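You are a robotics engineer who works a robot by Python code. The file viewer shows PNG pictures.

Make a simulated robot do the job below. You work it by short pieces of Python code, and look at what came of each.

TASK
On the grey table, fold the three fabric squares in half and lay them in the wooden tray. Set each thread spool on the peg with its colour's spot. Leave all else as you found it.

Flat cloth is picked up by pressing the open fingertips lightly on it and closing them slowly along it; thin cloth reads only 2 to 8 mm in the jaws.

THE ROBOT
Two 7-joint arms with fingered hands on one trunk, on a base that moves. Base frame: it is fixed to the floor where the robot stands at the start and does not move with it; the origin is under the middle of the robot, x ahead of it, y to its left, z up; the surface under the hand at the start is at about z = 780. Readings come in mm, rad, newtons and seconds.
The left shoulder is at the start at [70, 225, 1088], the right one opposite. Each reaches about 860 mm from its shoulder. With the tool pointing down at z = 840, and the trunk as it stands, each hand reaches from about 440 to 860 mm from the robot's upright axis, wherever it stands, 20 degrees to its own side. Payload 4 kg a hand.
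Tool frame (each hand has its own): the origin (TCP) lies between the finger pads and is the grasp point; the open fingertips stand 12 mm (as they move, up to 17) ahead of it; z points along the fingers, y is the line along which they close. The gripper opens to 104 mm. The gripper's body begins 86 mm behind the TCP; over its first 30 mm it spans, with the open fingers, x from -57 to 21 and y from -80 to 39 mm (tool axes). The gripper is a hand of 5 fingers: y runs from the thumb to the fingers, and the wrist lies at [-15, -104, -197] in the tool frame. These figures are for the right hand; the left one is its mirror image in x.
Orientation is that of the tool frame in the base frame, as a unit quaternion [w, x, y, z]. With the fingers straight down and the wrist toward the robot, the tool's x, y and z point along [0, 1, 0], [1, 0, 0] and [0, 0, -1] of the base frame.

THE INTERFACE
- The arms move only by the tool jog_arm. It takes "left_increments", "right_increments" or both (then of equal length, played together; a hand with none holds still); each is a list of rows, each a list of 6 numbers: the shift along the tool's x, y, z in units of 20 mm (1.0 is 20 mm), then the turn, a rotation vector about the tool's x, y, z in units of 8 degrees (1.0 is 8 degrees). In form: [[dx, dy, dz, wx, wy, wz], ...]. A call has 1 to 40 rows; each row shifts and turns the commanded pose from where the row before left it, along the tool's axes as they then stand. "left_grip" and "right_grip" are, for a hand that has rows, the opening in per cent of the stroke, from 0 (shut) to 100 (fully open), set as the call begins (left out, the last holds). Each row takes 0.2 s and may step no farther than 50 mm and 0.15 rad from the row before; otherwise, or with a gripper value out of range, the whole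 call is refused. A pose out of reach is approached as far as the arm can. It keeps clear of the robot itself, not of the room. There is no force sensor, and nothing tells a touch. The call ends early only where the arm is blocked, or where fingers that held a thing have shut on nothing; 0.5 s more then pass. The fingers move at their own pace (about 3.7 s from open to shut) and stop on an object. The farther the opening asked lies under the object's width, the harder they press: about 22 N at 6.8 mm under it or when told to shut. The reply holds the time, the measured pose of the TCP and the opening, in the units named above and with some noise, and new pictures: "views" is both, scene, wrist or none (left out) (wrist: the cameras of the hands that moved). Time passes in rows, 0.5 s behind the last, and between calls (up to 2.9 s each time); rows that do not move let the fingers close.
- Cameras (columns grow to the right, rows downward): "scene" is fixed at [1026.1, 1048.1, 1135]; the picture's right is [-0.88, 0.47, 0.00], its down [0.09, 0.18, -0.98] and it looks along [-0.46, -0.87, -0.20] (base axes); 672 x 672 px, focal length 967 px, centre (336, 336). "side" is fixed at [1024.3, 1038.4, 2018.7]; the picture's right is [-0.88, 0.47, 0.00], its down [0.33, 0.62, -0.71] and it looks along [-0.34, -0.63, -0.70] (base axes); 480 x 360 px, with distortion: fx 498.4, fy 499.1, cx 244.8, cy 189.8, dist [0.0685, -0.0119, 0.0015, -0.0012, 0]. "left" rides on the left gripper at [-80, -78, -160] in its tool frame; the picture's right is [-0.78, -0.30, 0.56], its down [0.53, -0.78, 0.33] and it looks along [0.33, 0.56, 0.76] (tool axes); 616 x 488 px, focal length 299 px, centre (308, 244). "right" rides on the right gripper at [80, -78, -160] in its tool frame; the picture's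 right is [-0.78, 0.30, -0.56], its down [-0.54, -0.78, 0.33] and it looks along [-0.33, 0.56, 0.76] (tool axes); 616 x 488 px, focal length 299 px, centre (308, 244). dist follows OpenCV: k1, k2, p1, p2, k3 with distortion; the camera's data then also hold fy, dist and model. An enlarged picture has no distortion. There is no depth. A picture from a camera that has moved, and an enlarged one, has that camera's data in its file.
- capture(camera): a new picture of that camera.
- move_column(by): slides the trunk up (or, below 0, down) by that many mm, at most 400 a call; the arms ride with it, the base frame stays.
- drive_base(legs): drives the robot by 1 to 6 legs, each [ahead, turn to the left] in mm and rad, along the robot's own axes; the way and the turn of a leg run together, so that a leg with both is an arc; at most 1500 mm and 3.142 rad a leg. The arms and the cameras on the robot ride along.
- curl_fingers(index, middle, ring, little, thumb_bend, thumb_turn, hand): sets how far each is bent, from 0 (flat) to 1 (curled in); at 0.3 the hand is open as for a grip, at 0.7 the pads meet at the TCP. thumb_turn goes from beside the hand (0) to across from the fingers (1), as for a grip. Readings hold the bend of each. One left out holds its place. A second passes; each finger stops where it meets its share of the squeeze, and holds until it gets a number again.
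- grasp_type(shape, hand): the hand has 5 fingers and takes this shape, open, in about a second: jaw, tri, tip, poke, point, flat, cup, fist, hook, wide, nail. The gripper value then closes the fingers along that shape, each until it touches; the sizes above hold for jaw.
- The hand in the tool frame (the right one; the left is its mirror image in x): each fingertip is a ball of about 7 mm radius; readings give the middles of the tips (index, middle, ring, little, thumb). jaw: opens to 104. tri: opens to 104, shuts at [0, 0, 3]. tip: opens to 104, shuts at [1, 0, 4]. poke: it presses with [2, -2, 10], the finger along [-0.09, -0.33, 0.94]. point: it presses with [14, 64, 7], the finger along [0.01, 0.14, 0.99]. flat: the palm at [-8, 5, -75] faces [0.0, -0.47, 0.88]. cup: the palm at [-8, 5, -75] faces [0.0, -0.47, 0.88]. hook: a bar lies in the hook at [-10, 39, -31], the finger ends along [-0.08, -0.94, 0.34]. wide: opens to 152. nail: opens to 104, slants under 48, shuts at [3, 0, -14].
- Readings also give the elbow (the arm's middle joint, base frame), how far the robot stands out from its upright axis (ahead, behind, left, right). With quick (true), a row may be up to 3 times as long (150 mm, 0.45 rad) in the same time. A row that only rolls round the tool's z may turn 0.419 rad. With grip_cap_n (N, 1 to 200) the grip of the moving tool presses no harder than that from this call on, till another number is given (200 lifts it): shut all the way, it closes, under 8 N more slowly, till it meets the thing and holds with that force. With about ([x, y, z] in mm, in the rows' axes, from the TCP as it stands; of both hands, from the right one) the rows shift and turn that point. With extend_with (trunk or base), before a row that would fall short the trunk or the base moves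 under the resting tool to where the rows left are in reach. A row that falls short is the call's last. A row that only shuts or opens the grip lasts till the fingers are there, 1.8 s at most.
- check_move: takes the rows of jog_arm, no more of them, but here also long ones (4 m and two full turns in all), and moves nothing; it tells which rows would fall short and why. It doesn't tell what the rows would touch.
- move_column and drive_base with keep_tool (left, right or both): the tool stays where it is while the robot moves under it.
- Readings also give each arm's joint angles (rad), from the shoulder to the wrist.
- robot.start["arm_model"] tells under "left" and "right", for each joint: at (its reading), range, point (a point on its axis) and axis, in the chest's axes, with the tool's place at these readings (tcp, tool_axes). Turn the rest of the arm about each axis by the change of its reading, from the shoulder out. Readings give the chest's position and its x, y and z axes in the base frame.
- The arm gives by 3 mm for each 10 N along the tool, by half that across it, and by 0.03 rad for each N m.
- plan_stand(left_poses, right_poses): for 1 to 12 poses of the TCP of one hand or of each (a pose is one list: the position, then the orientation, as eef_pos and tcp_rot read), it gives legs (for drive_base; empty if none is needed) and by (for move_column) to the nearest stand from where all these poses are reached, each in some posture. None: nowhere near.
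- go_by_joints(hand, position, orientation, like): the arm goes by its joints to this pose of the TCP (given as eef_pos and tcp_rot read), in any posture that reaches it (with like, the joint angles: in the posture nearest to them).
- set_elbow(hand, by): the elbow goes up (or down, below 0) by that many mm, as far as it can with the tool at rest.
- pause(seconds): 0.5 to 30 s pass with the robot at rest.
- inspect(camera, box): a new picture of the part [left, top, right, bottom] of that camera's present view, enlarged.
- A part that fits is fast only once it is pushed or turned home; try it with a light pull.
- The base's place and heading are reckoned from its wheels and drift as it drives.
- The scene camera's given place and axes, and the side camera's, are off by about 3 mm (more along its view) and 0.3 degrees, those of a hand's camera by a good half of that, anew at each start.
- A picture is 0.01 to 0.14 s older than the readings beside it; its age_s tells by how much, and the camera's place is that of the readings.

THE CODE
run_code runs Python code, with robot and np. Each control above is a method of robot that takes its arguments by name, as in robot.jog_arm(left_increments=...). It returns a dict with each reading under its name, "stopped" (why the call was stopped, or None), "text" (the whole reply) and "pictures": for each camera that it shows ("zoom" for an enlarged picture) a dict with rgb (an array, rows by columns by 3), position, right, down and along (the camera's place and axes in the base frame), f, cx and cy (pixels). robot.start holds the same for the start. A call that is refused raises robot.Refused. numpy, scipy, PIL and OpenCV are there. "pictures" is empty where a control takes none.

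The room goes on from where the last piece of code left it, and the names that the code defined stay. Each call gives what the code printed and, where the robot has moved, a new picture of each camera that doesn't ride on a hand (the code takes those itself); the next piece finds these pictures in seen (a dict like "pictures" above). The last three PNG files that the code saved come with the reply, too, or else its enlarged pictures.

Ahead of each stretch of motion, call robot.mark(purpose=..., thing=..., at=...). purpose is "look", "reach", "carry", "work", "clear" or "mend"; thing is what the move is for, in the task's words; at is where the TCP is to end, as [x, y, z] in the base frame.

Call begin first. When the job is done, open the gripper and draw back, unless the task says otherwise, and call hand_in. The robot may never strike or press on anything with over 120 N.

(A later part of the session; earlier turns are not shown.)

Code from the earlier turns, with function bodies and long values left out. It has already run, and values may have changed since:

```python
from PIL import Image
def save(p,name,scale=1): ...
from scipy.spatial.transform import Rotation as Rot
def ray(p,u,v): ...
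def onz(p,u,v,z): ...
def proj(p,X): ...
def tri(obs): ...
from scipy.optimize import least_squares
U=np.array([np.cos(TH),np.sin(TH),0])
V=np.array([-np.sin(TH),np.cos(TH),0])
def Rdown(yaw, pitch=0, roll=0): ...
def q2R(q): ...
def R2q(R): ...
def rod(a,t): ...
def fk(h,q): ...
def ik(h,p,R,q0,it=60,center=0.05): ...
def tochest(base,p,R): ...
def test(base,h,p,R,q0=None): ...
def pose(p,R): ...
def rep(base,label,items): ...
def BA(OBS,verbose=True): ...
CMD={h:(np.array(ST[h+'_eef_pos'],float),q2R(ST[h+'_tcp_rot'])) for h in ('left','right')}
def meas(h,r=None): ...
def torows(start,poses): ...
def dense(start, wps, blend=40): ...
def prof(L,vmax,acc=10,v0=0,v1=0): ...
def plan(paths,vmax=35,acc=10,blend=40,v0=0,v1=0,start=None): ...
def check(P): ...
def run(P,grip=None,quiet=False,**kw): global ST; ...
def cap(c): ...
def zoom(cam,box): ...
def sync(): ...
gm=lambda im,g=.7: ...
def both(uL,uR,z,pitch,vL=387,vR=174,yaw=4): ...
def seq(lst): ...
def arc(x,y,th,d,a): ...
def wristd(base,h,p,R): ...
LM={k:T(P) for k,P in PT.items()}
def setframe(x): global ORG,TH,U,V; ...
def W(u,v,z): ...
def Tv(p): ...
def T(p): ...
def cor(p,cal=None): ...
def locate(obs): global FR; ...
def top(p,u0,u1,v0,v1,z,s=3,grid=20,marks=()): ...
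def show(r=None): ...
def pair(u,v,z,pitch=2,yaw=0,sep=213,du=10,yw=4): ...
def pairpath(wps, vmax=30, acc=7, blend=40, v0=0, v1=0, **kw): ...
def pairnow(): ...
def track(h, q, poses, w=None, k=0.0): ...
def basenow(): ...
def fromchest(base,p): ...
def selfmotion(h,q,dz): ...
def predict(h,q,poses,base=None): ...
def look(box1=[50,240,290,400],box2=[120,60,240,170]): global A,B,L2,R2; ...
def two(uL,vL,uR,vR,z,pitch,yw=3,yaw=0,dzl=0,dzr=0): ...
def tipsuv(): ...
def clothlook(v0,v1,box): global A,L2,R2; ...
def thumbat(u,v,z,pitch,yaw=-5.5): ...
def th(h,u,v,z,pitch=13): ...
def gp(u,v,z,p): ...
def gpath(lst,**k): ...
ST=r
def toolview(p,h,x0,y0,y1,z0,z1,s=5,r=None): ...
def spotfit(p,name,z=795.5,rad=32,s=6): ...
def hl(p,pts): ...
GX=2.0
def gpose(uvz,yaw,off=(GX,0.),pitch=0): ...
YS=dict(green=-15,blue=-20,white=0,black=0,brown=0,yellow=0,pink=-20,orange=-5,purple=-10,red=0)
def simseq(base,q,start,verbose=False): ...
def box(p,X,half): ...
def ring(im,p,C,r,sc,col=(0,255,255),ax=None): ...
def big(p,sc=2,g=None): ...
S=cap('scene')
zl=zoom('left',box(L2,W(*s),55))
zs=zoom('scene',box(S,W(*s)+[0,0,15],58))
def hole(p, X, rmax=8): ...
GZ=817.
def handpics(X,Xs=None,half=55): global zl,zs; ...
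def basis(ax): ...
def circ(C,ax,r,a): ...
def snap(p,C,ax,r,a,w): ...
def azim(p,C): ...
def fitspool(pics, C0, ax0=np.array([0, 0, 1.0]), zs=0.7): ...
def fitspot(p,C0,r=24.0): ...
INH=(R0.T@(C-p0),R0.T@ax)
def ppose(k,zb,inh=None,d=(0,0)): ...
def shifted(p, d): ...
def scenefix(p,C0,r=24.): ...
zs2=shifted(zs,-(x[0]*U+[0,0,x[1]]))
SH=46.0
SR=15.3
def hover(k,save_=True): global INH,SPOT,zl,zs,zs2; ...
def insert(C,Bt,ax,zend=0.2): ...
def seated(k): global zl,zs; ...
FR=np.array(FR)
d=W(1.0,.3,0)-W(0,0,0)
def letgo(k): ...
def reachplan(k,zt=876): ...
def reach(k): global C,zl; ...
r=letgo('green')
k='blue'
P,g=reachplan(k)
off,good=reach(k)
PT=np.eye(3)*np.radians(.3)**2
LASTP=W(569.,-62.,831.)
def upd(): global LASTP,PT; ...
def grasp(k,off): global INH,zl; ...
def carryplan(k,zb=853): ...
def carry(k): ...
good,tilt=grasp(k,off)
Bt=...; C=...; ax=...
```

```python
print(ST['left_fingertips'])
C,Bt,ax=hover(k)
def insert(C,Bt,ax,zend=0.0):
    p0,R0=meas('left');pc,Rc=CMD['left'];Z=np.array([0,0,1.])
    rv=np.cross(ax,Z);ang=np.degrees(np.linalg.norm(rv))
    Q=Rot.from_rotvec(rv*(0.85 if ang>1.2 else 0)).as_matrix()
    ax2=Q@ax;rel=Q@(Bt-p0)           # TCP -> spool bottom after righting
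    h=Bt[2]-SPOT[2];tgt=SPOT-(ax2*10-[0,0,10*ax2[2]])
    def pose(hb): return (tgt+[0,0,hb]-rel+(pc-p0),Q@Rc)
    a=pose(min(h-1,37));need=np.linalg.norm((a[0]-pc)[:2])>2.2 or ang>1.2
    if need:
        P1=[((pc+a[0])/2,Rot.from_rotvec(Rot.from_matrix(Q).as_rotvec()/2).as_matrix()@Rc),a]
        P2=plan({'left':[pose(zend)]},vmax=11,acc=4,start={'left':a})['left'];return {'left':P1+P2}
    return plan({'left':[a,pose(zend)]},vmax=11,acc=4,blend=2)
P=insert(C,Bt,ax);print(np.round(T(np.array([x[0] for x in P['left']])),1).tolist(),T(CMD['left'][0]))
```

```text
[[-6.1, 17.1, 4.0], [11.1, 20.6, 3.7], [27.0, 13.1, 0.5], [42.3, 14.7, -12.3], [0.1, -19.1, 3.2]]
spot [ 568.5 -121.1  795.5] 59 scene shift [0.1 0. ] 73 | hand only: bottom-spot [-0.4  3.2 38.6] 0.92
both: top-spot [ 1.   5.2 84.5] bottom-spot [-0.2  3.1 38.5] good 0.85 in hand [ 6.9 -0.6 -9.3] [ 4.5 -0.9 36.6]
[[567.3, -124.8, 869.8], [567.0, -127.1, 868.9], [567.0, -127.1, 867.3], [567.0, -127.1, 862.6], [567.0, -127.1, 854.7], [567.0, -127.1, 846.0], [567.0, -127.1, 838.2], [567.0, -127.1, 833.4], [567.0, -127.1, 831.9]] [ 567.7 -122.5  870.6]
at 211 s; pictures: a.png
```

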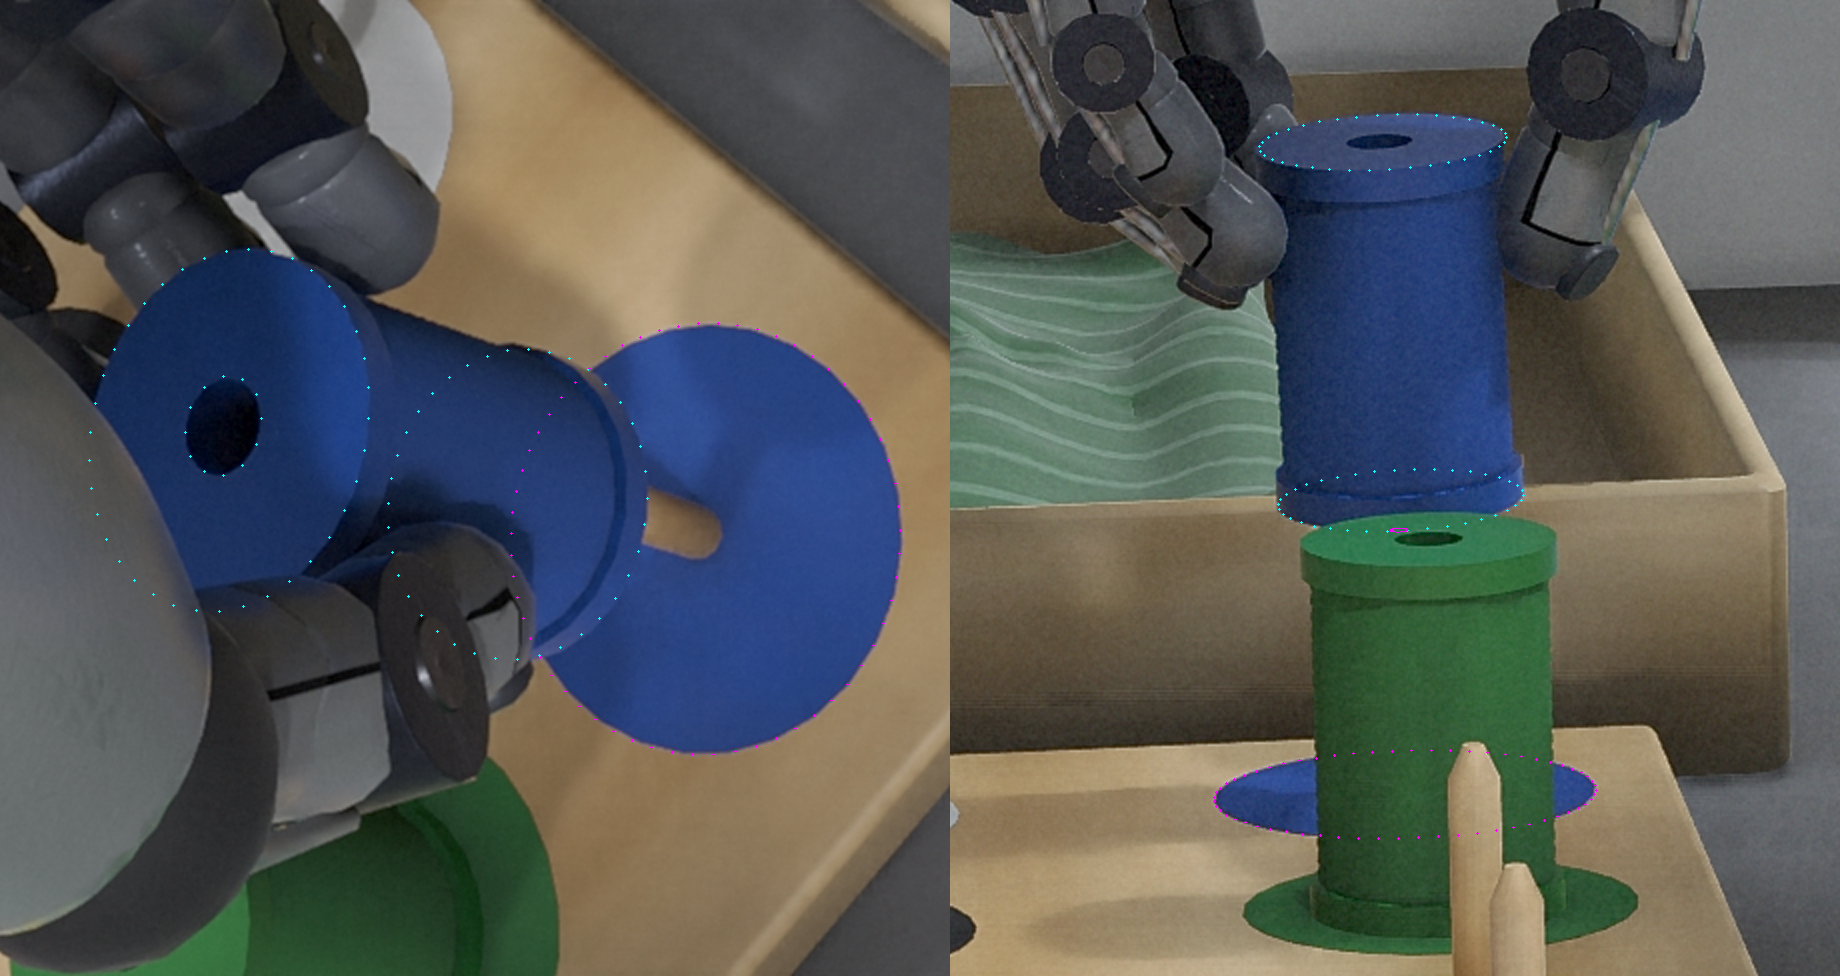

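```python
def seated(k,name='b.png'):
    global zl,zs
    pg=W(*LM['p_'+k]);p0,R0=meas('left')
    zl=zoom('left',box(cap('left'),pg+[0,0,25],60));zs=zoom('scene',box(S,pg+[0,0,28],50))
    C,Bt,ax,good,E=fitspool([zl],SPOT+[0,0,SH]);print('seat: top-spot',Tv(C-SPOT),'bottom-spot',Tv(Bt-SPOT),'%.2f'%good)
    a=big(zl);b=big(zs);Image.fromarray(np.hstack([a[:,150:1100],b[220:1196,230:1120]])).resize((1380,732),Image.LANCZOS).save(name)
    return np.linalg.norm((Bt-SPOT)[:2])<2 and abs((Bt-SPOT)[2])<2.5 and good>.6
r=run(P,quiet=True);print(r['stopped'],Tv(meas('left')[0]-CMD['left'][0]),r['left_finger_gap']);upd()
print(seated(k))
```

```text
None [-0.9 -0.2  0.3] 21.2
seat: top-spot [-1.3  0.8 46.6] bottom-spot [-1.1 -0.   0.6] 0.90
True
at 213 s; pictures: scene, side, b.png
```

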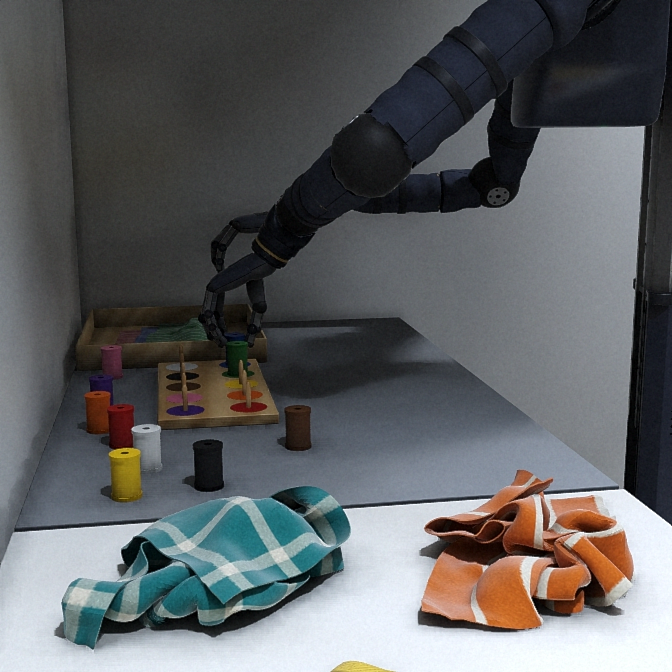

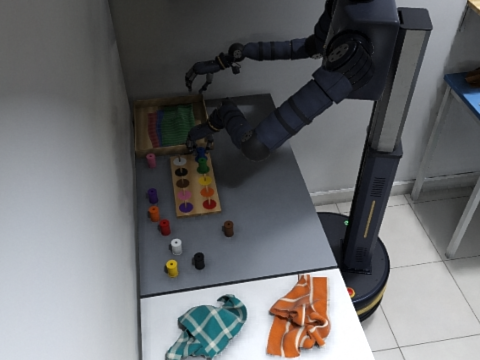

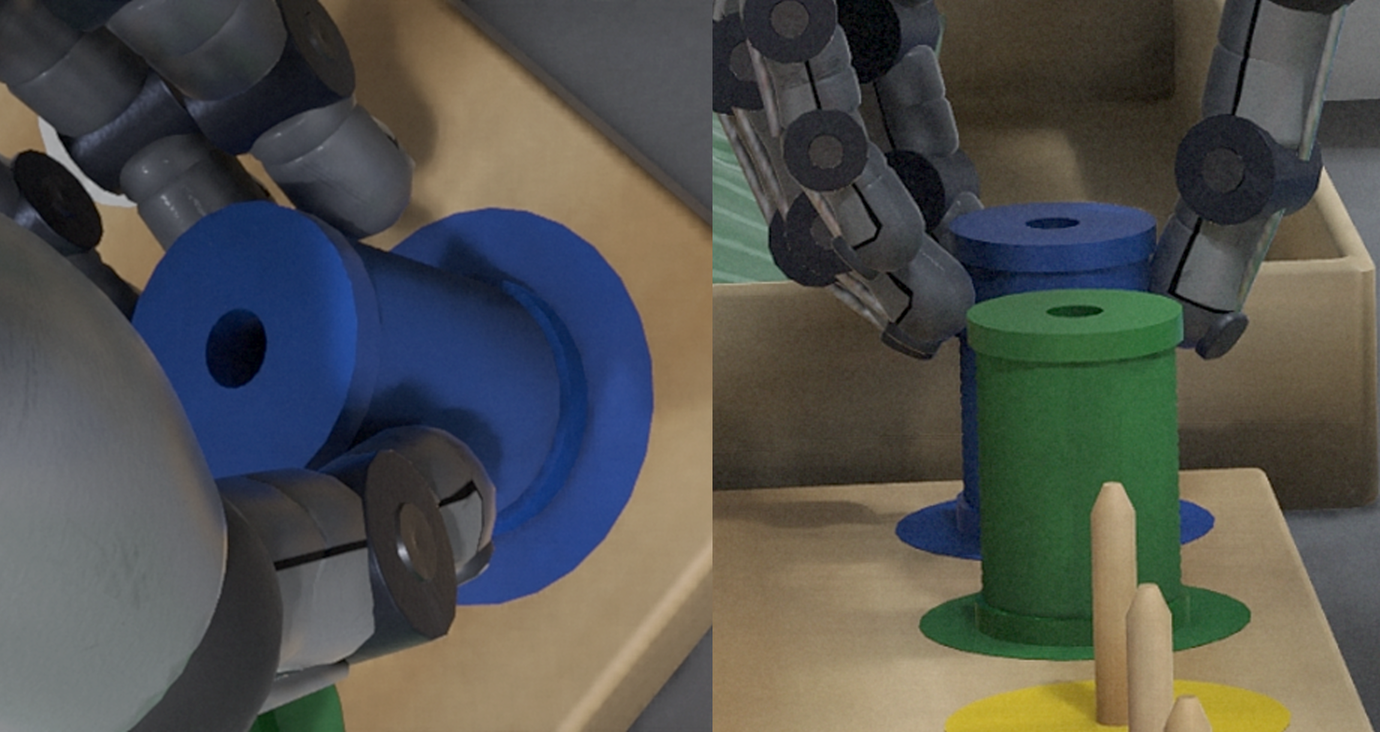

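```python
GX=1.0;CAPN=10
def letgo(k):
    robot.mark(purpose='clear',thing=k+' thread spool',at=CMD['left'][0].round().tolist())
    r=run({'left':[CMD['left']]},grip={'left':43},quiet=True);upd();assert r['left_finger_gap']>38,r['text'];return r
def reachplan(k,zt=876):
    p0,R0=CMD['left'];s=LM['s_'+k]
    g=gpose((s[0],s[1],GZ),YS[k],off=(GX,-.3))
    return plan({'left':[(np.r_[p0[:2],zt+6],R0),(np.r_[g[0][:2],zt],g[1]),g]},vmax=40,acc=9,blend=[22,26]),g
def reach(k):
    global zl,C
    P,g=reachplan(k);s=LM['s_'+k]
    t=predict('left',np.array(ST['left_joint angles']),P['left'])[1];print(len(P['left']),t);assert float(t.split('margin')[1].split()[0])>.15
    robot.mark(purpose='reach',thing=k+' thread spool',at=g[0].round().tolist())
    r=run(P,quiet=True);assert not r['stopped'];upd()
    zl=zoom('left',box(cap('left'),W(*s)-[0,0,15],58))
    C,Bt,ax,good,E=fitspool([zl],W(*s));C,Bt,ax,good,E=fitspool([zl],C,ax);p0,R0=meas('left')
    print('TCP',T(p0),'err',Tv(p0-g[0]),'spool-LM',T(C)-s,'in tool',R0.T@(C-p0),R0.T@(Bt-p0),'%.2f'%good,'gap',r['left_finger_gap'])
    return R0.T@(C-p0),good
def grasp(k,off):
    global zl,INH
    p0,R0=CMD['left'];d=np.array([off[0]-GX,off[1]+.3,0])
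    rows=[(p0+R0@d,R0)]*5 if np.linalg.norm(d)>1.5 else [CMD['left']]
    r=run({'left':rows},grip={'left':20},grip_cap_n=CAPN,quiet=True);assert not r['stopped'];upd()
    zl=zoom('left',box(cap('left'),C-[0,0,15],58))
    C2,Bt,ax,good,E=fitspool([zl],C);C2,Bt,ax,good,E=fitspool([zl],C2,ax);p0,R0=meas('left');INH=(R0.T@(C2-p0),R0.T@ax)
    print('gap',r['left_finger_gap'],r['left_fingertips'],'in hand',INH[0],R0.T@(Bt-p0),'%.2f'%good)
    a=big(zl);ring(a,zl,C2,SR,2,ax=ax);ring(a,zl,C2,4.2,2,ax=ax);ring(a,zl,Bt,SR,2,ax=ax);Image.fromarray(a).resize((616,488),Image.LANCZOS).save('c.png')
    return good,np.degrees(np.arccos(ax[2]))
def carryplan(k,zb=854):
    hv=ppose(k,837);p0,R0=CMD['left'];h=hv[0][2]-837+zb
    return plan({'left':[(np.r_[p0[:2],h],R0),(np.r_[hv[0][:2],h+2],hv[1]),hv]},vmax=40,acc=9,blend=[24,17])
def carry(k):
    P=carryplan(k);t=predict('left',np.array(ST['left_joint angles']),P['left'])[1];print(len(P['left']),t);assert float(t.split('margin')[1].split()[0])>.15
    robot.mark(purpose='carry',thing=k+' thread spool',at=ppose(k,795.5)[0].round().tolist())
    r=run(P,quiet=True);assert not r['stopped'];print('err',Tv(meas('left')[0]-CMD['left'][0]),'gap',r['left_finger_gap'],r['left_fingertips']);upd()
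    hover(k,False);return hover(k)
def fetch(k):
    global C,Bt,ax
    off,good=reach(k)
    if not(abs(off[0]-GX)<4 and abs(off[1])<4 and good>.6): Image.fromarray(big(zl)).save('c.png');print('CHECK');return
    good,tilt=grasp(k,off)
    if not(good>.6 and tilt<5 and 18<ST['left_finger_gap']<30): print('CHECK',tilt);return
    C,Bt,ax=carry(k)
letgo('blue');k='white';fetch(k)
```

```text
18 el v min 216 z min 1113 (over table 1113) margin 0.74 j4 err 0 end [ 374.  430. 1202.]
TCP [692.9 292.  817.1] err [-0.1  0.2  0.1] spool-LM [-0.7 -0.1  0.6] in tool [  0.7  -0.9 -10.8] [ 0.9 -0.7 35.2] 0.90 gap 43.2
gap 25.2 [[-6.5, 21.4, 4.1], [10.2, 19.1, 3.5], [27.4, 15.6, 0.1], [42.7, 16.2, -12.2], [-0.3, -18.5, 2.5]] in hand [  0.9   0.7 -11.4] [ 0.8 -0.1 34.6] 0.87
17 el v min 213 z min 1145 (over table 1145) margin 0.78 j2 err 0 end [ 457.  213. 1145.]
err [ 0.3 -0.2  0. ] gap 24.8 [[-5.8, 19.4, 2.9], [10.2, 19.1, 3.5], [27.4, 15.6, 0.1], [42.7, 16.2, -12.2], [1.2, -19.1, 2.4]]
spot [ 648.7 -121.   795.5] 71 scene shift [-0.4  0. ] 111 | hand only: bottom-spot [-0.1  0.7 41.7] 0.90
both: top-spot [ 1.1  0.5 86.9] bottom-spot [ 0.4  0.8 41. ] good 0.91 in hand [  1.6   0.8 -10.8] [ 1.5 -0.1 35.2]
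spot [ 648.7 -121.   795.5] 70 scene shift [-0.4  0. ] 110 | hand only: bottom-spot [-0.1  0.7 41.6] 0.90
both: top-spot [ 1.1  0.5 86.9] bottom-spot [ 0.4  0.8 41. ] good 0.90 in hand [  1.6   0.7 -10.8] [ 1.6 -0.1 35.2]
at 224 s; pictures: scene, side, c.png, a.png
```

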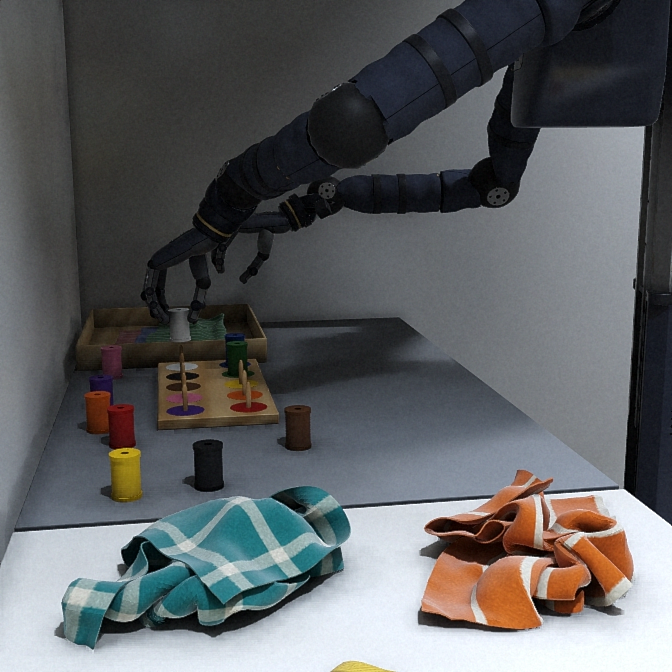

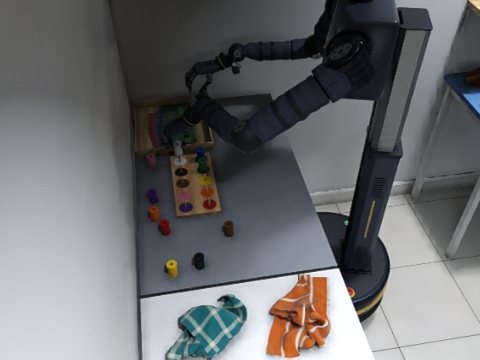

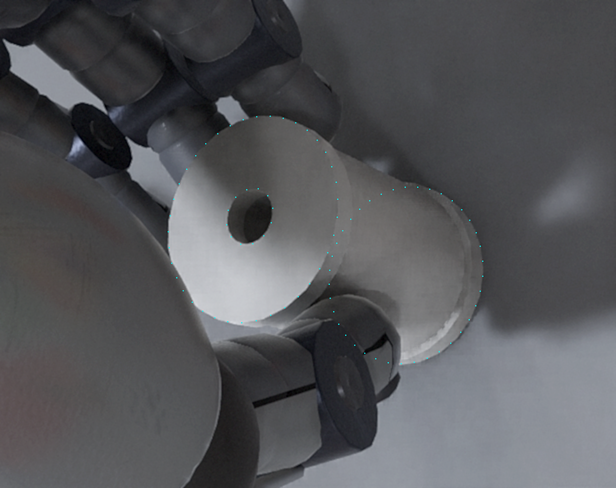

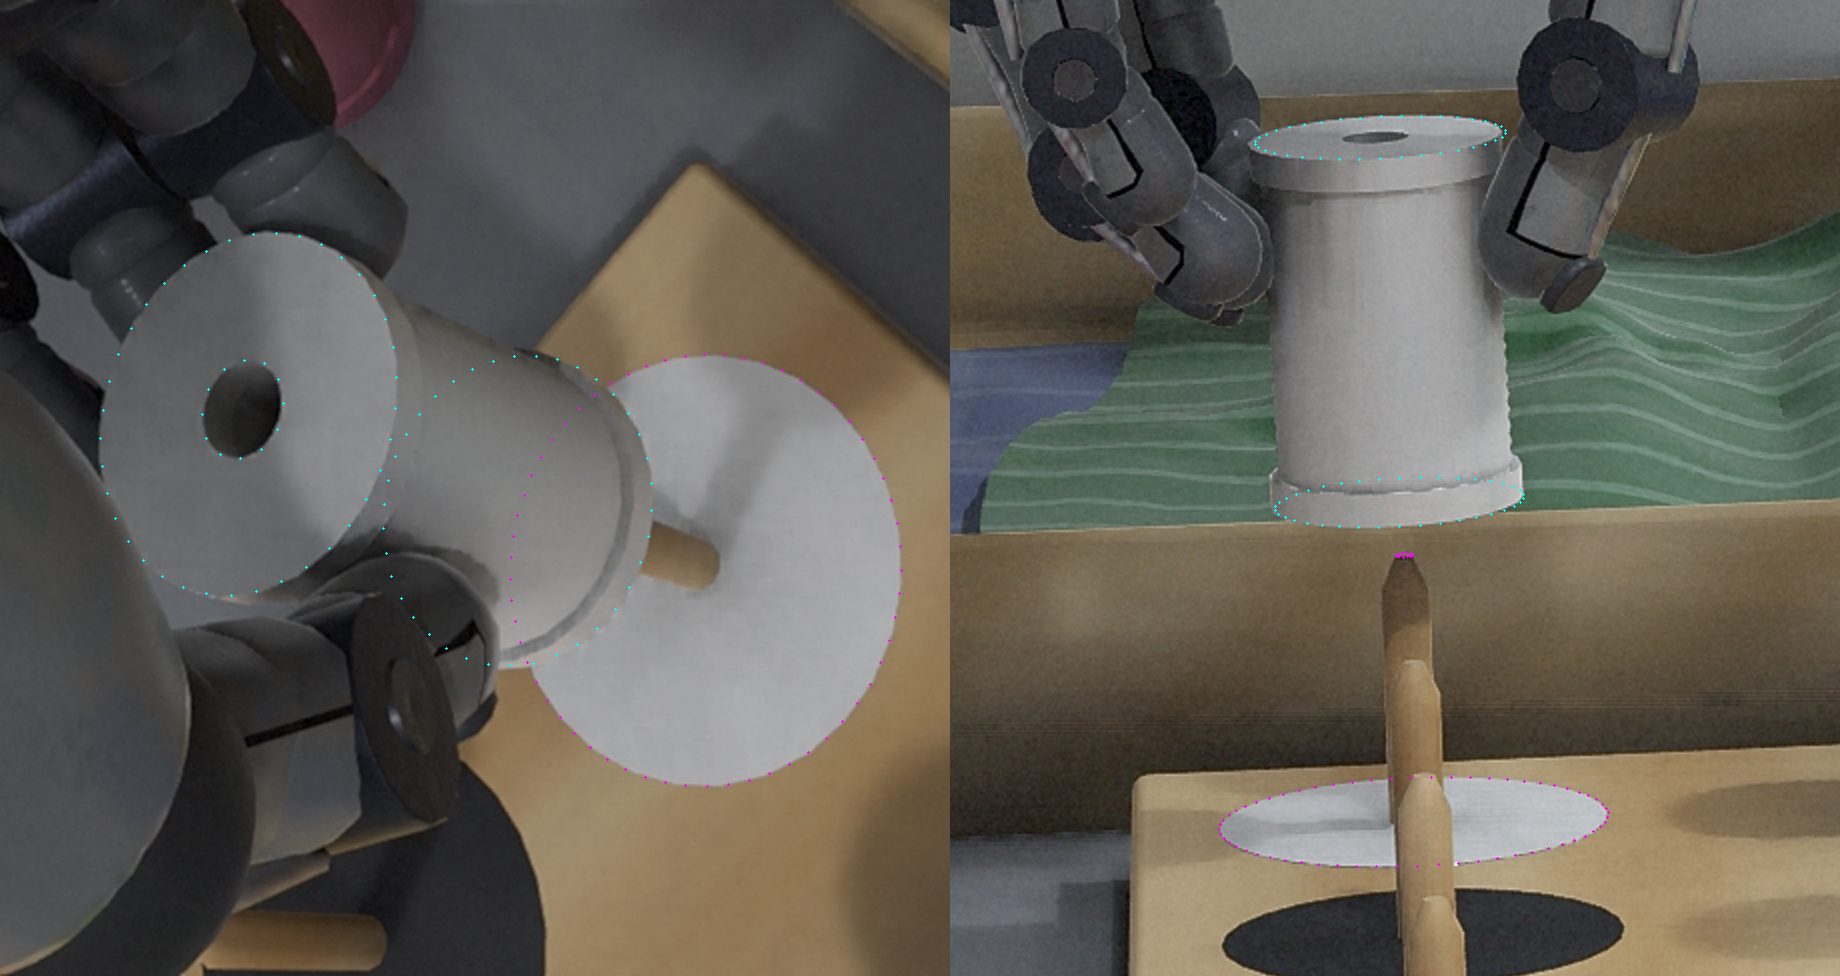

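```python
def place(k):
    P=insert(C,Bt,ax);r=run(P,quiet=True);e=Tv(meas('left')[0]-CMD['left'][0]);print('insert',r['stopped'],e,r['left_finger_gap']);upd()
    return seated(k) and not r['stopped'] and abs(e[2])<2
if place('white'):
    letgo('white');k='black';fetch(k)
```

```text
insert None [0.4 0.3 0.5] 24.8
seat: top-spot [-0.8 -0.9 47.9] bottom-spot [-1.6 -0.7  1.9] 0.88
19 el v min 202 z min 1133 (over table 1133) margin 0.74 j4 err 0 end [ 334.  472. 1238.]
TCP [630.4 358.2 817.1] err [0.  0.4 0.1] spool-LM [-0.8  0.8 -0.1] in tool [  1.4  -1.1 -10.1] [ 1.5 -1.  35.9] 0.90 gap 44.9
gap 22.8 [[-6.0, 17.8, 3.3], [12.2, 18.7, 4.0], [28.0, 12.9, 0.4], [43.0, 14.8, -11.7], [-1.2, -20.0, 3.2]] in hand [  1.4  -0.3 -10.4] [ 1.7 -1.  35.6] 0.88
17 el v min 262 z min 1149 (over table 1149) margin 0.71 j4 err 0 end [ 451.  262. 1149.]
err [ 0.2 -0.5 -0.5] gap 20.6 [[-6.0, 17.8, 3.3], [11.0, 18.0, 5.6], [28.2, 10.8, -0.4], [43.4, 13.2, -12.1], [0.0, -22.3, 2.6]]
spot [648.5 -60.7 795.5] 56 scene shift [-0.2 -0. ] 109 | hand only: bottom-spot [ 2.3  0.4 37.9] 0.91
both: top-spot [-0.4 -0.6 86.2] bottom-spot [ 1.2 -0.1 40.2] good 0.81 in hand [ 1.7 -1.4 -9.6] [ 2.5  0.  36.3]
spot [648.6 -60.7 795.5] 64 scene shift [-0.2 -0. ] 112 | hand only: bottom-spot [ 2.3  0.4 37.9] 0.93
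both: top-spot [-0.3 -0.6 86.2] bottom-spot [ 1.2 -0.1 40.3] good 0.81 in hand [ 1.7 -1.4 -9.7] [ 2.5  0.1 36.3]
at 237 s; pictures: scene, side, b.png, c.png, a.png
```

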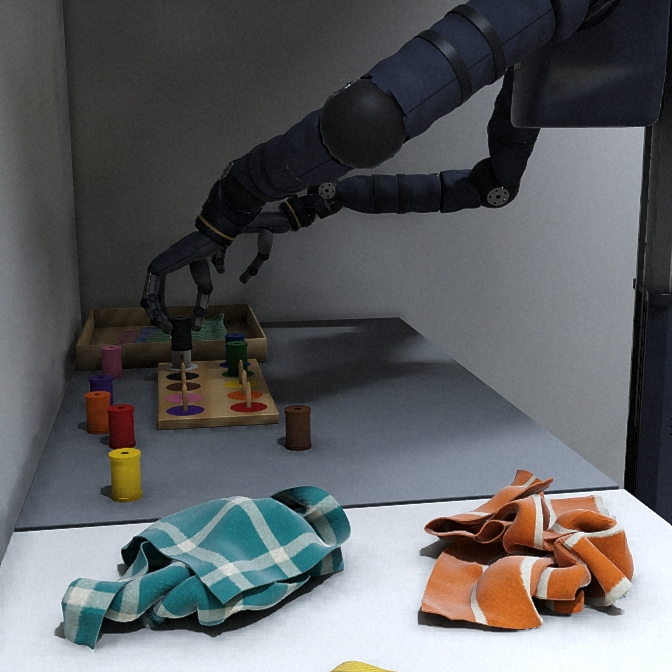

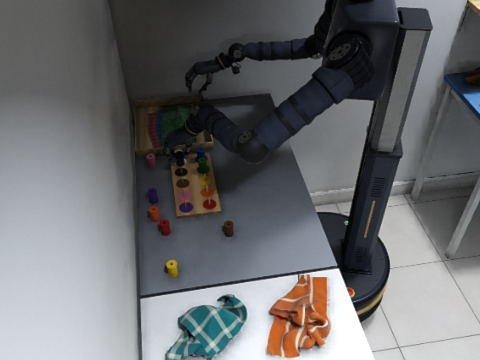

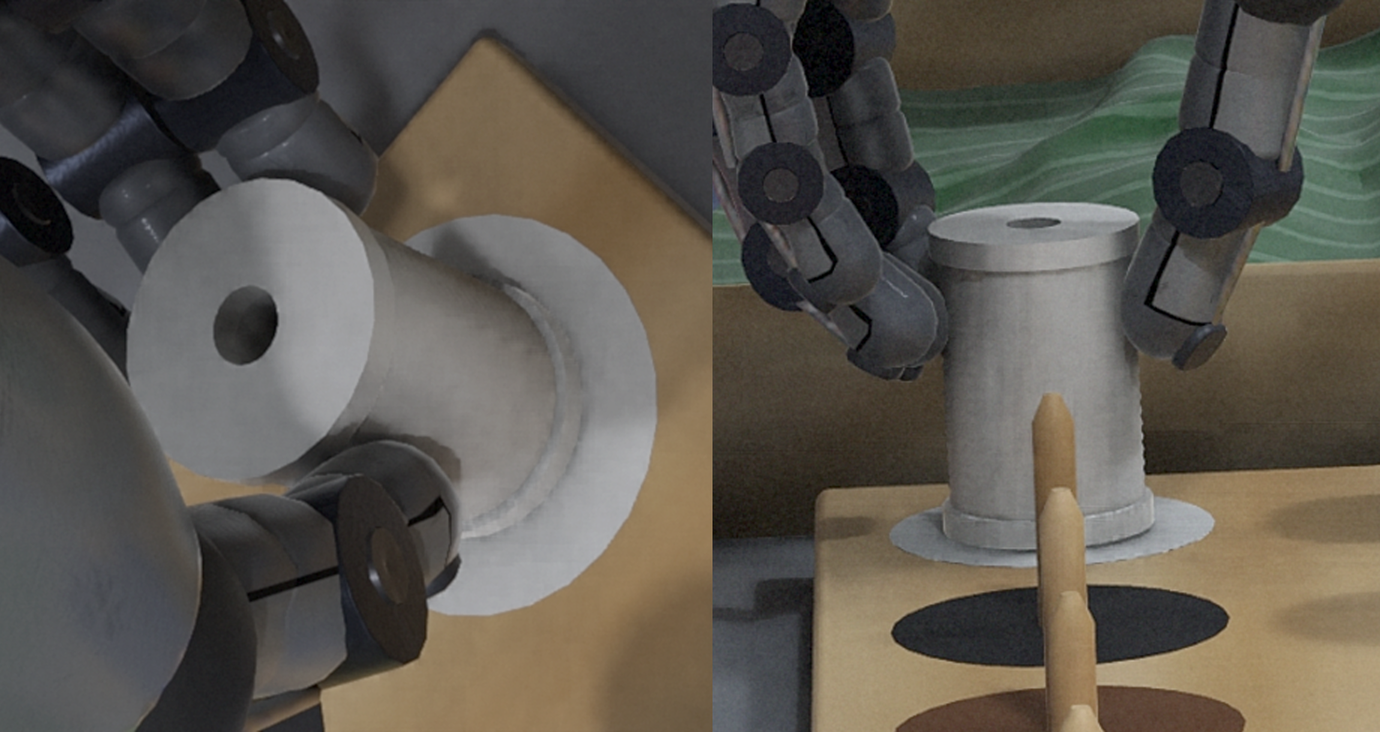

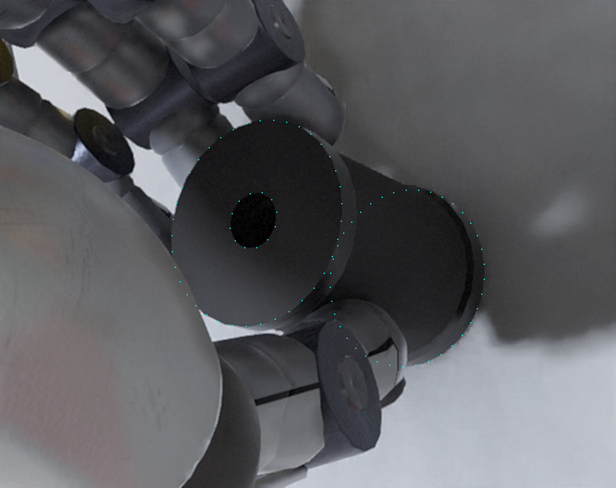

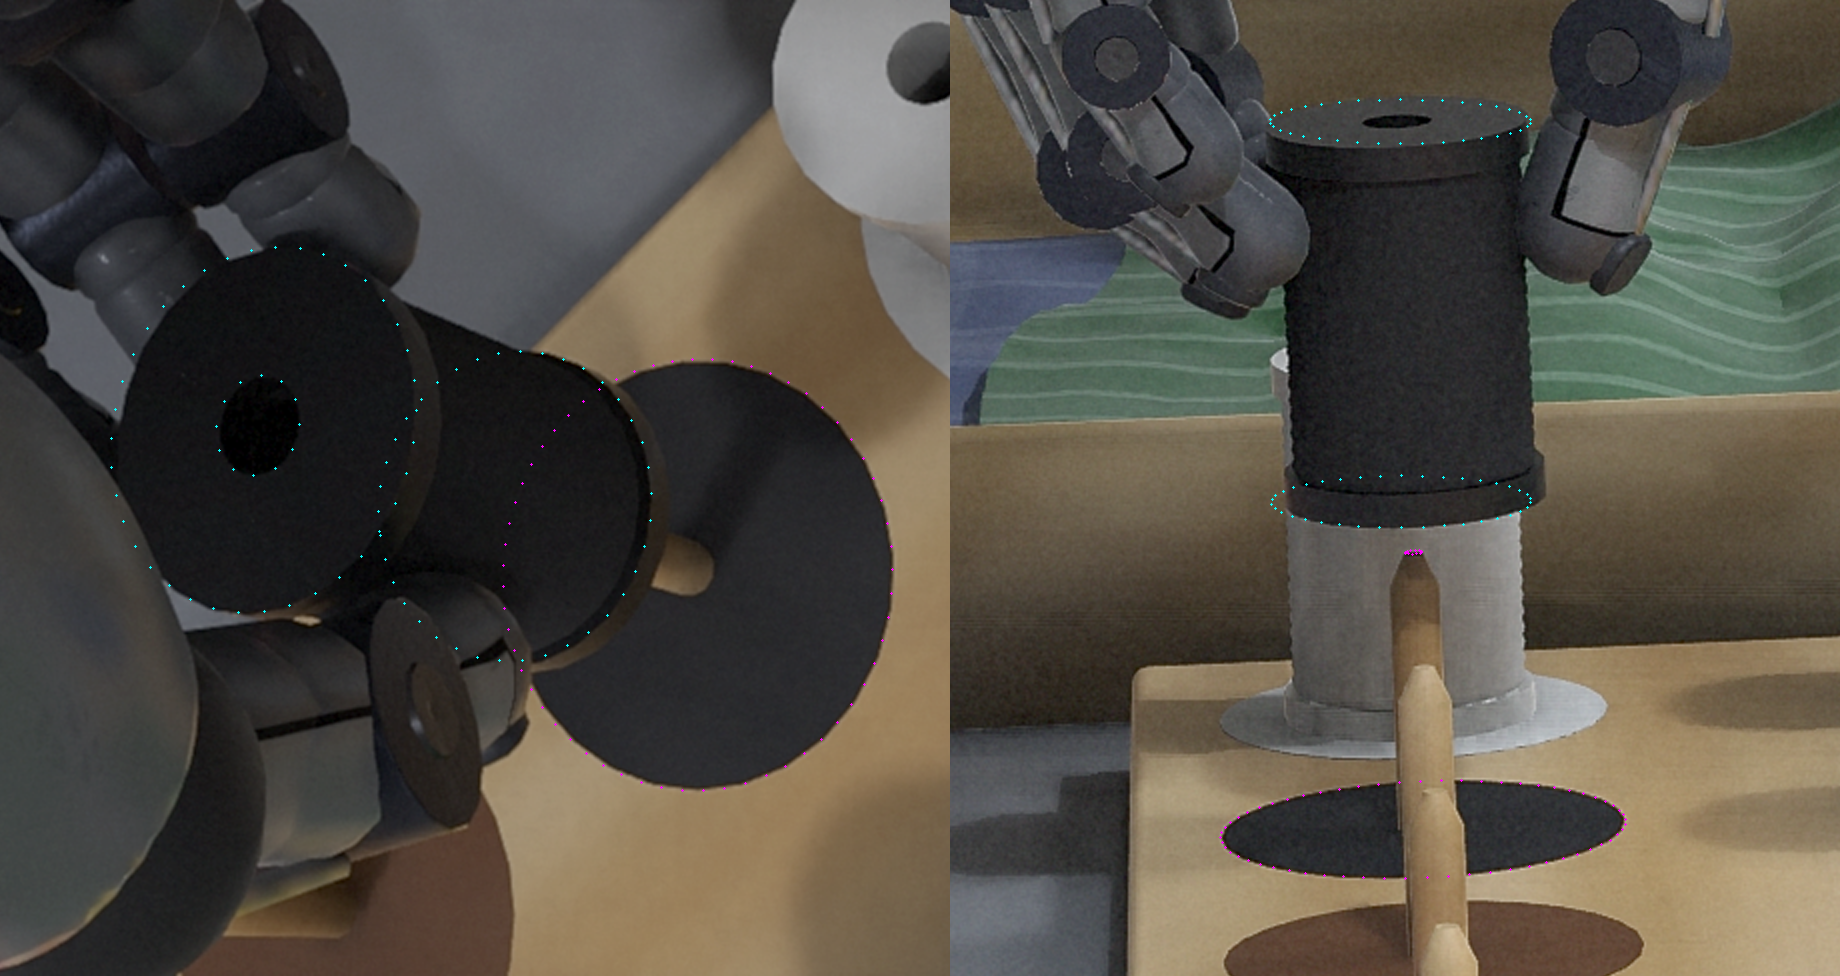

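```python
def refit(C,Bt,cands=((0,0),(-1.5,-.8),(1.5,.8),(-1.5,.8),(1.5,-.8),(0,1.5),(0,-1.5))):
    res=[]
    for d in cands:
        b=Bt+d[0]*U+d[1]*V;a=(C-b)/np.linalg.norm(C-b)
        C_,B_,a_,good,E=fitspool2([zl,zs2],C,a,zs=3);res.append((good,C_,B_,a_))
        print(d,'%.2f'%good,Tv(C_-SPOT),Tv(B_-SPOT))
    return max(res,key=lambda x:x[0])
def fitspool2(pics,C0,ax0,zs=3):
    x=np.zeros(5)
    def pose(x):
        ax=ax0+x[3]/SH*U+x[4]/SH*V;ax/=np.linalg.norm(ax);C=C0+x[0]*U+x[1]*V+[0,0,x[2]];return C,ax
    for w in (.9,.7,.6):
        C,ax=pose(x);E=[]
        for p in pics:
            az=azim(p,C);D=np.radians
            if p['cam']=='left': arcs=[(0,SR,np.linspace(0,2*np.pi,60,endpoint=False)),(0,4.15,np.linspace(0,2*np.pi,24,endpoint=False)),(SH,SR,az+D(np.linspace(-25,100,40)))]
            else: arcs=[(0,SR,az+D(np.linspace(-88,88,24))),(SH,SR,az+D(np.linspace(-88,88,50)))]
            for h,r,a in arcs: E.append((cor(p),h,r)+snap(p,C-ax*h,ax,r,a,w))
        def f(x):
            C,ax=pose(x)
            return np.concatenate([((proj(q,circ(C-ax*h,ax,r,a))-pts)*n).sum(1)/sc for q,h,r,pts,n,a,sc in E]+[[x[2]*.15/zs]])
        s_=least_squares(f,x,loss='cauchy',f_scale=.25);x=s_.x
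    C,ax=pose(x);return C,C-ax*SH,ax,float((np.abs(s_.fun)<.25).sum()/198),E
def overlay():
    a=big(zl);ring(a,zl,C,SR,2,ax=ax);ring(a,zl,C,4.2,2,ax=ax);ring(a,zl,Bt,SR,2,ax=ax);ring(a,zl,SPOT,24,2,(255,0,255))
    b=big(zs);ring(b,zs2,C,SR,2,ax=ax);ring(b,zs2,Bt,SR,2,ax=ax);ring(b,zs2,SPOT,24,2,(255,0,255));ring(b,zs2,SPOT+[0,0,34],1,2,(255,0,255))
    Image.fromarray(np.hstack([a[:,150:1100],b[220:1196,230:1120]])).save('a.png')
good,C,Bt,ax=refit(C,Bt);overlay()
```

```text
(0, 0) 0.71 [-0.4 -0.6 86.3] [ 1.1 -0.1 40.3]
(-1.5, -0.8) 0.88 [-0.5 -0.7 86.2] [-0.8 -1.3 40.2]
(1.5, 0.8) 0.59 [-0.1 -0.5 86.2] [ 2.4  0.5 40.3]
(-1.5, 0.8) 0.75 [-0.4 -0.7 86.2] [-0.8 -0.9 40.2]
(1.5, -0.8) 0.72 [-0.4 -0.6 86.3] [ 1.2 -0.1 40.3]
(0, 1.5) 0.72 [-0.4 -0.6 86.3] [ 1.1 -0.1 40.3]
(0, -1.5) 0.87 [-0.5 -0.7 86.2] [-0.8 -1.3 40.2]
at 237 s; pictures: a.png
```

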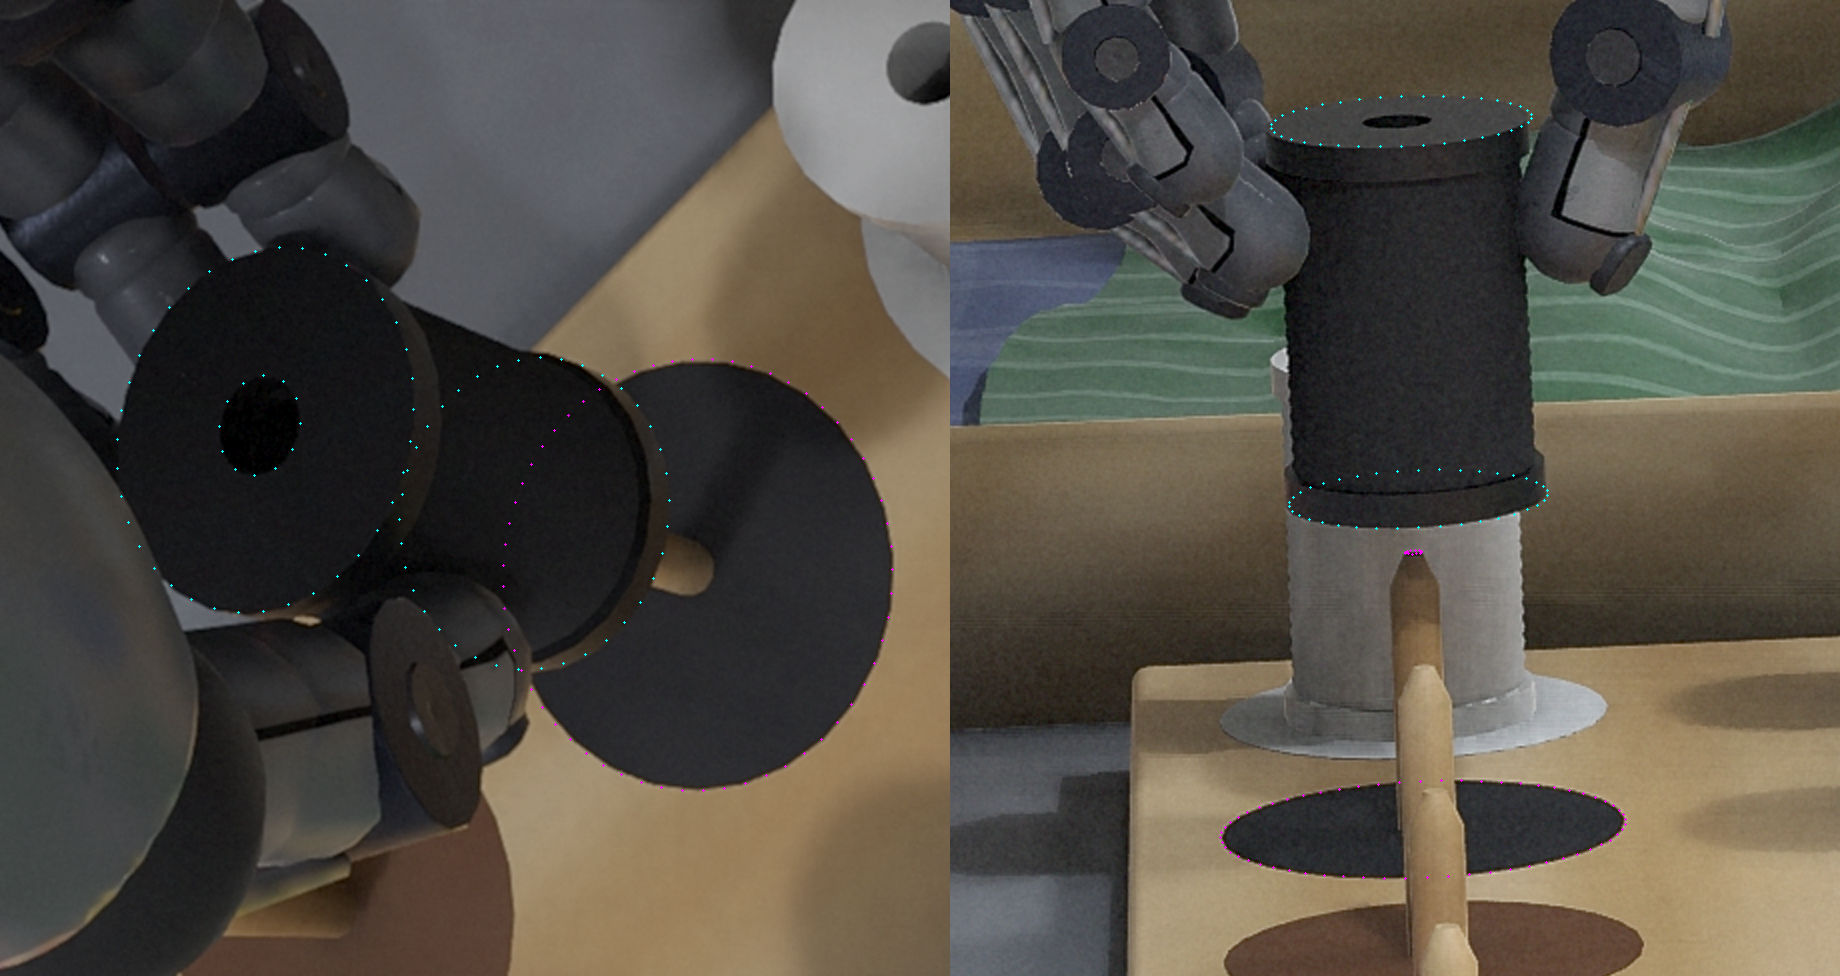

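```python
def refit(C,Bt,cands=((0,0),(-1.5,-.8),(1.5,.8),(-1.5,.8),(1.5,-.8),(0,1.5),(0,-1.5))):
    res=[]
    for d in cands:
        b=Bt+d[0]*U+d[1]*V;a=(C-b)/np.linalg.norm(C-b)
        C_,B_,a_,good,E=fitspool2([zl,zs2],C,a,zs=3);res.append((good,C_,B_,a_))
    g,C_,B_,a_=max(res,key=lambda x:x[0]);print('best %.2f'%g,'top-spot',Tv(C_-SPOT),'bottom-spot',Tv(B_-SPOT))
    return g,C_,B_,a_
def carry(k):
    global C,Bt,ax
    P=carryplan(k);t=predict('left',np.array(ST['left_joint angles']),P['left'])[1];print(len(P['left']),t);assert float(t.split('margin')[1].split()[0])>.15
    robot.mark(purpose='carry',thing=k+' thread spool',at=ppose(k,795.5)[0].round().tolist())
    r=run(P,quiet=True);assert not r['stopped'];print('err',Tv(meas('left')[0]-CMD['left'][0]),'gap',r['left_finger_gap'],r['left_fingertips']);upd()
    C,Bt,ax=hover(k,False);g,C,Bt,ax=refit(C,Bt);overlay();return C,Bt,ax
def seated(k,name='b.png'):
    global zl,zs,zs2
    pg=W(*LM['p_'+k]);p0,R0=meas('left')
    zl=zoom('left',box(cap('left'),pg+[0,0,25],60));zs=zoom('scene',box(S,pg+[0,0,28],50))
    x,n2=scenefix(zs,SPOT);zs2=shifted(zs,-(x[0]*U+[0,0,x[1]]))
    C_,B_,a_,good,E=fitspool([zl,zs2],SPOT+[0,0,SH+.3],zs=3);print('seat: top-spot',Tv(C_-SPOT),'bottom-spot',Tv(B_-SPOT),'%.2f'%good)
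    a=big(zl);b=big(zs);Image.fromarray(np.hstack([a[:,150:1100],b[220:1196,230:1120]])).resize((1380,732),Image.LANCZOS).save(name)
    return np.linalg.norm((C_-SPOT)[:2])<2.5 and abs((C_-SPOT)[2]-SH)<2.5 and good>.6
def place(k):
    P=insert(C,Bt,ax,zend=-.3);r=run(P,quiet=True);e=Tv(meas('left')[0]-CMD['left'][0]);print('insert',r['stopped'],e,r['left_finger_gap']);upd()
    return seated(k) and not r['stopped'] and abs(e[2])<2
if place('black'):
    letgo('black');k='brown';fetch(k)
```

```text
insert None [ 0.3 -0.1 -0. ] 20.6
seat: top-spot [ 0.5 -0.7 46.4] bottom-spot [-0.1  0.5  0.4] 0.82
16 el v min 252 z min 1134 (over table 1134) margin 0.42 j4 err 0 end [ 326.  471. 1224.]
TCP [521.9 246.4 816.6] err [-0.7 -0.  -0.4] spool-LM [-1.   0.2  0.2] in tool [  1.2  -0.5 -10.9] [ 1.5 -0.3 35.1] 0.90 gap 44.7
gap 23.3 [[-5.6, 19.1, 3.8], [11.4, 18.6, 4.5], [27.6, 13.5, 0.2], [43.0, 16.3, -12.2], [-0.3, -19.7, 2.9]] in hand [  1.   -0.3 -10.5] [ 1.8 -0.5 35.5] 0.87
14 el v min 308 z min 1149 (over table 1149) margin 0.40 j4 err 0 end [ 435.  308. 1149.]
err [ 0.3 -0.6 -0.4] gap 23.0 [[-5.6, 19.1, 3.8], [11.4, 18.6, 4.5], [27.6, 13.5, 0.2], [42.7, 15.5, -11.9], [-0.3, -19.7, 2.9]]
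spot [648.1  -1.1 795.4] 70 scene shift [ 0.1 -0. ] 109 | hand only: bottom-spot [ 0.  -0.9 41.1] 0.91
both: top-spot [ 0.7 -1.6 86.4] bottom-spot [ 0.5 -0.8 40.4] good 0.92 in hand [ 1.3 -0.3 -9.8] [ 1.9 -0.7 36.2]
best 0.89 top-spot [ 0.8 -1.6 86.4] bottom-spot [ 0.4 -0.7 40.4]
at 249 s; pictures: scene, side, b.png, c.png, a.png
```

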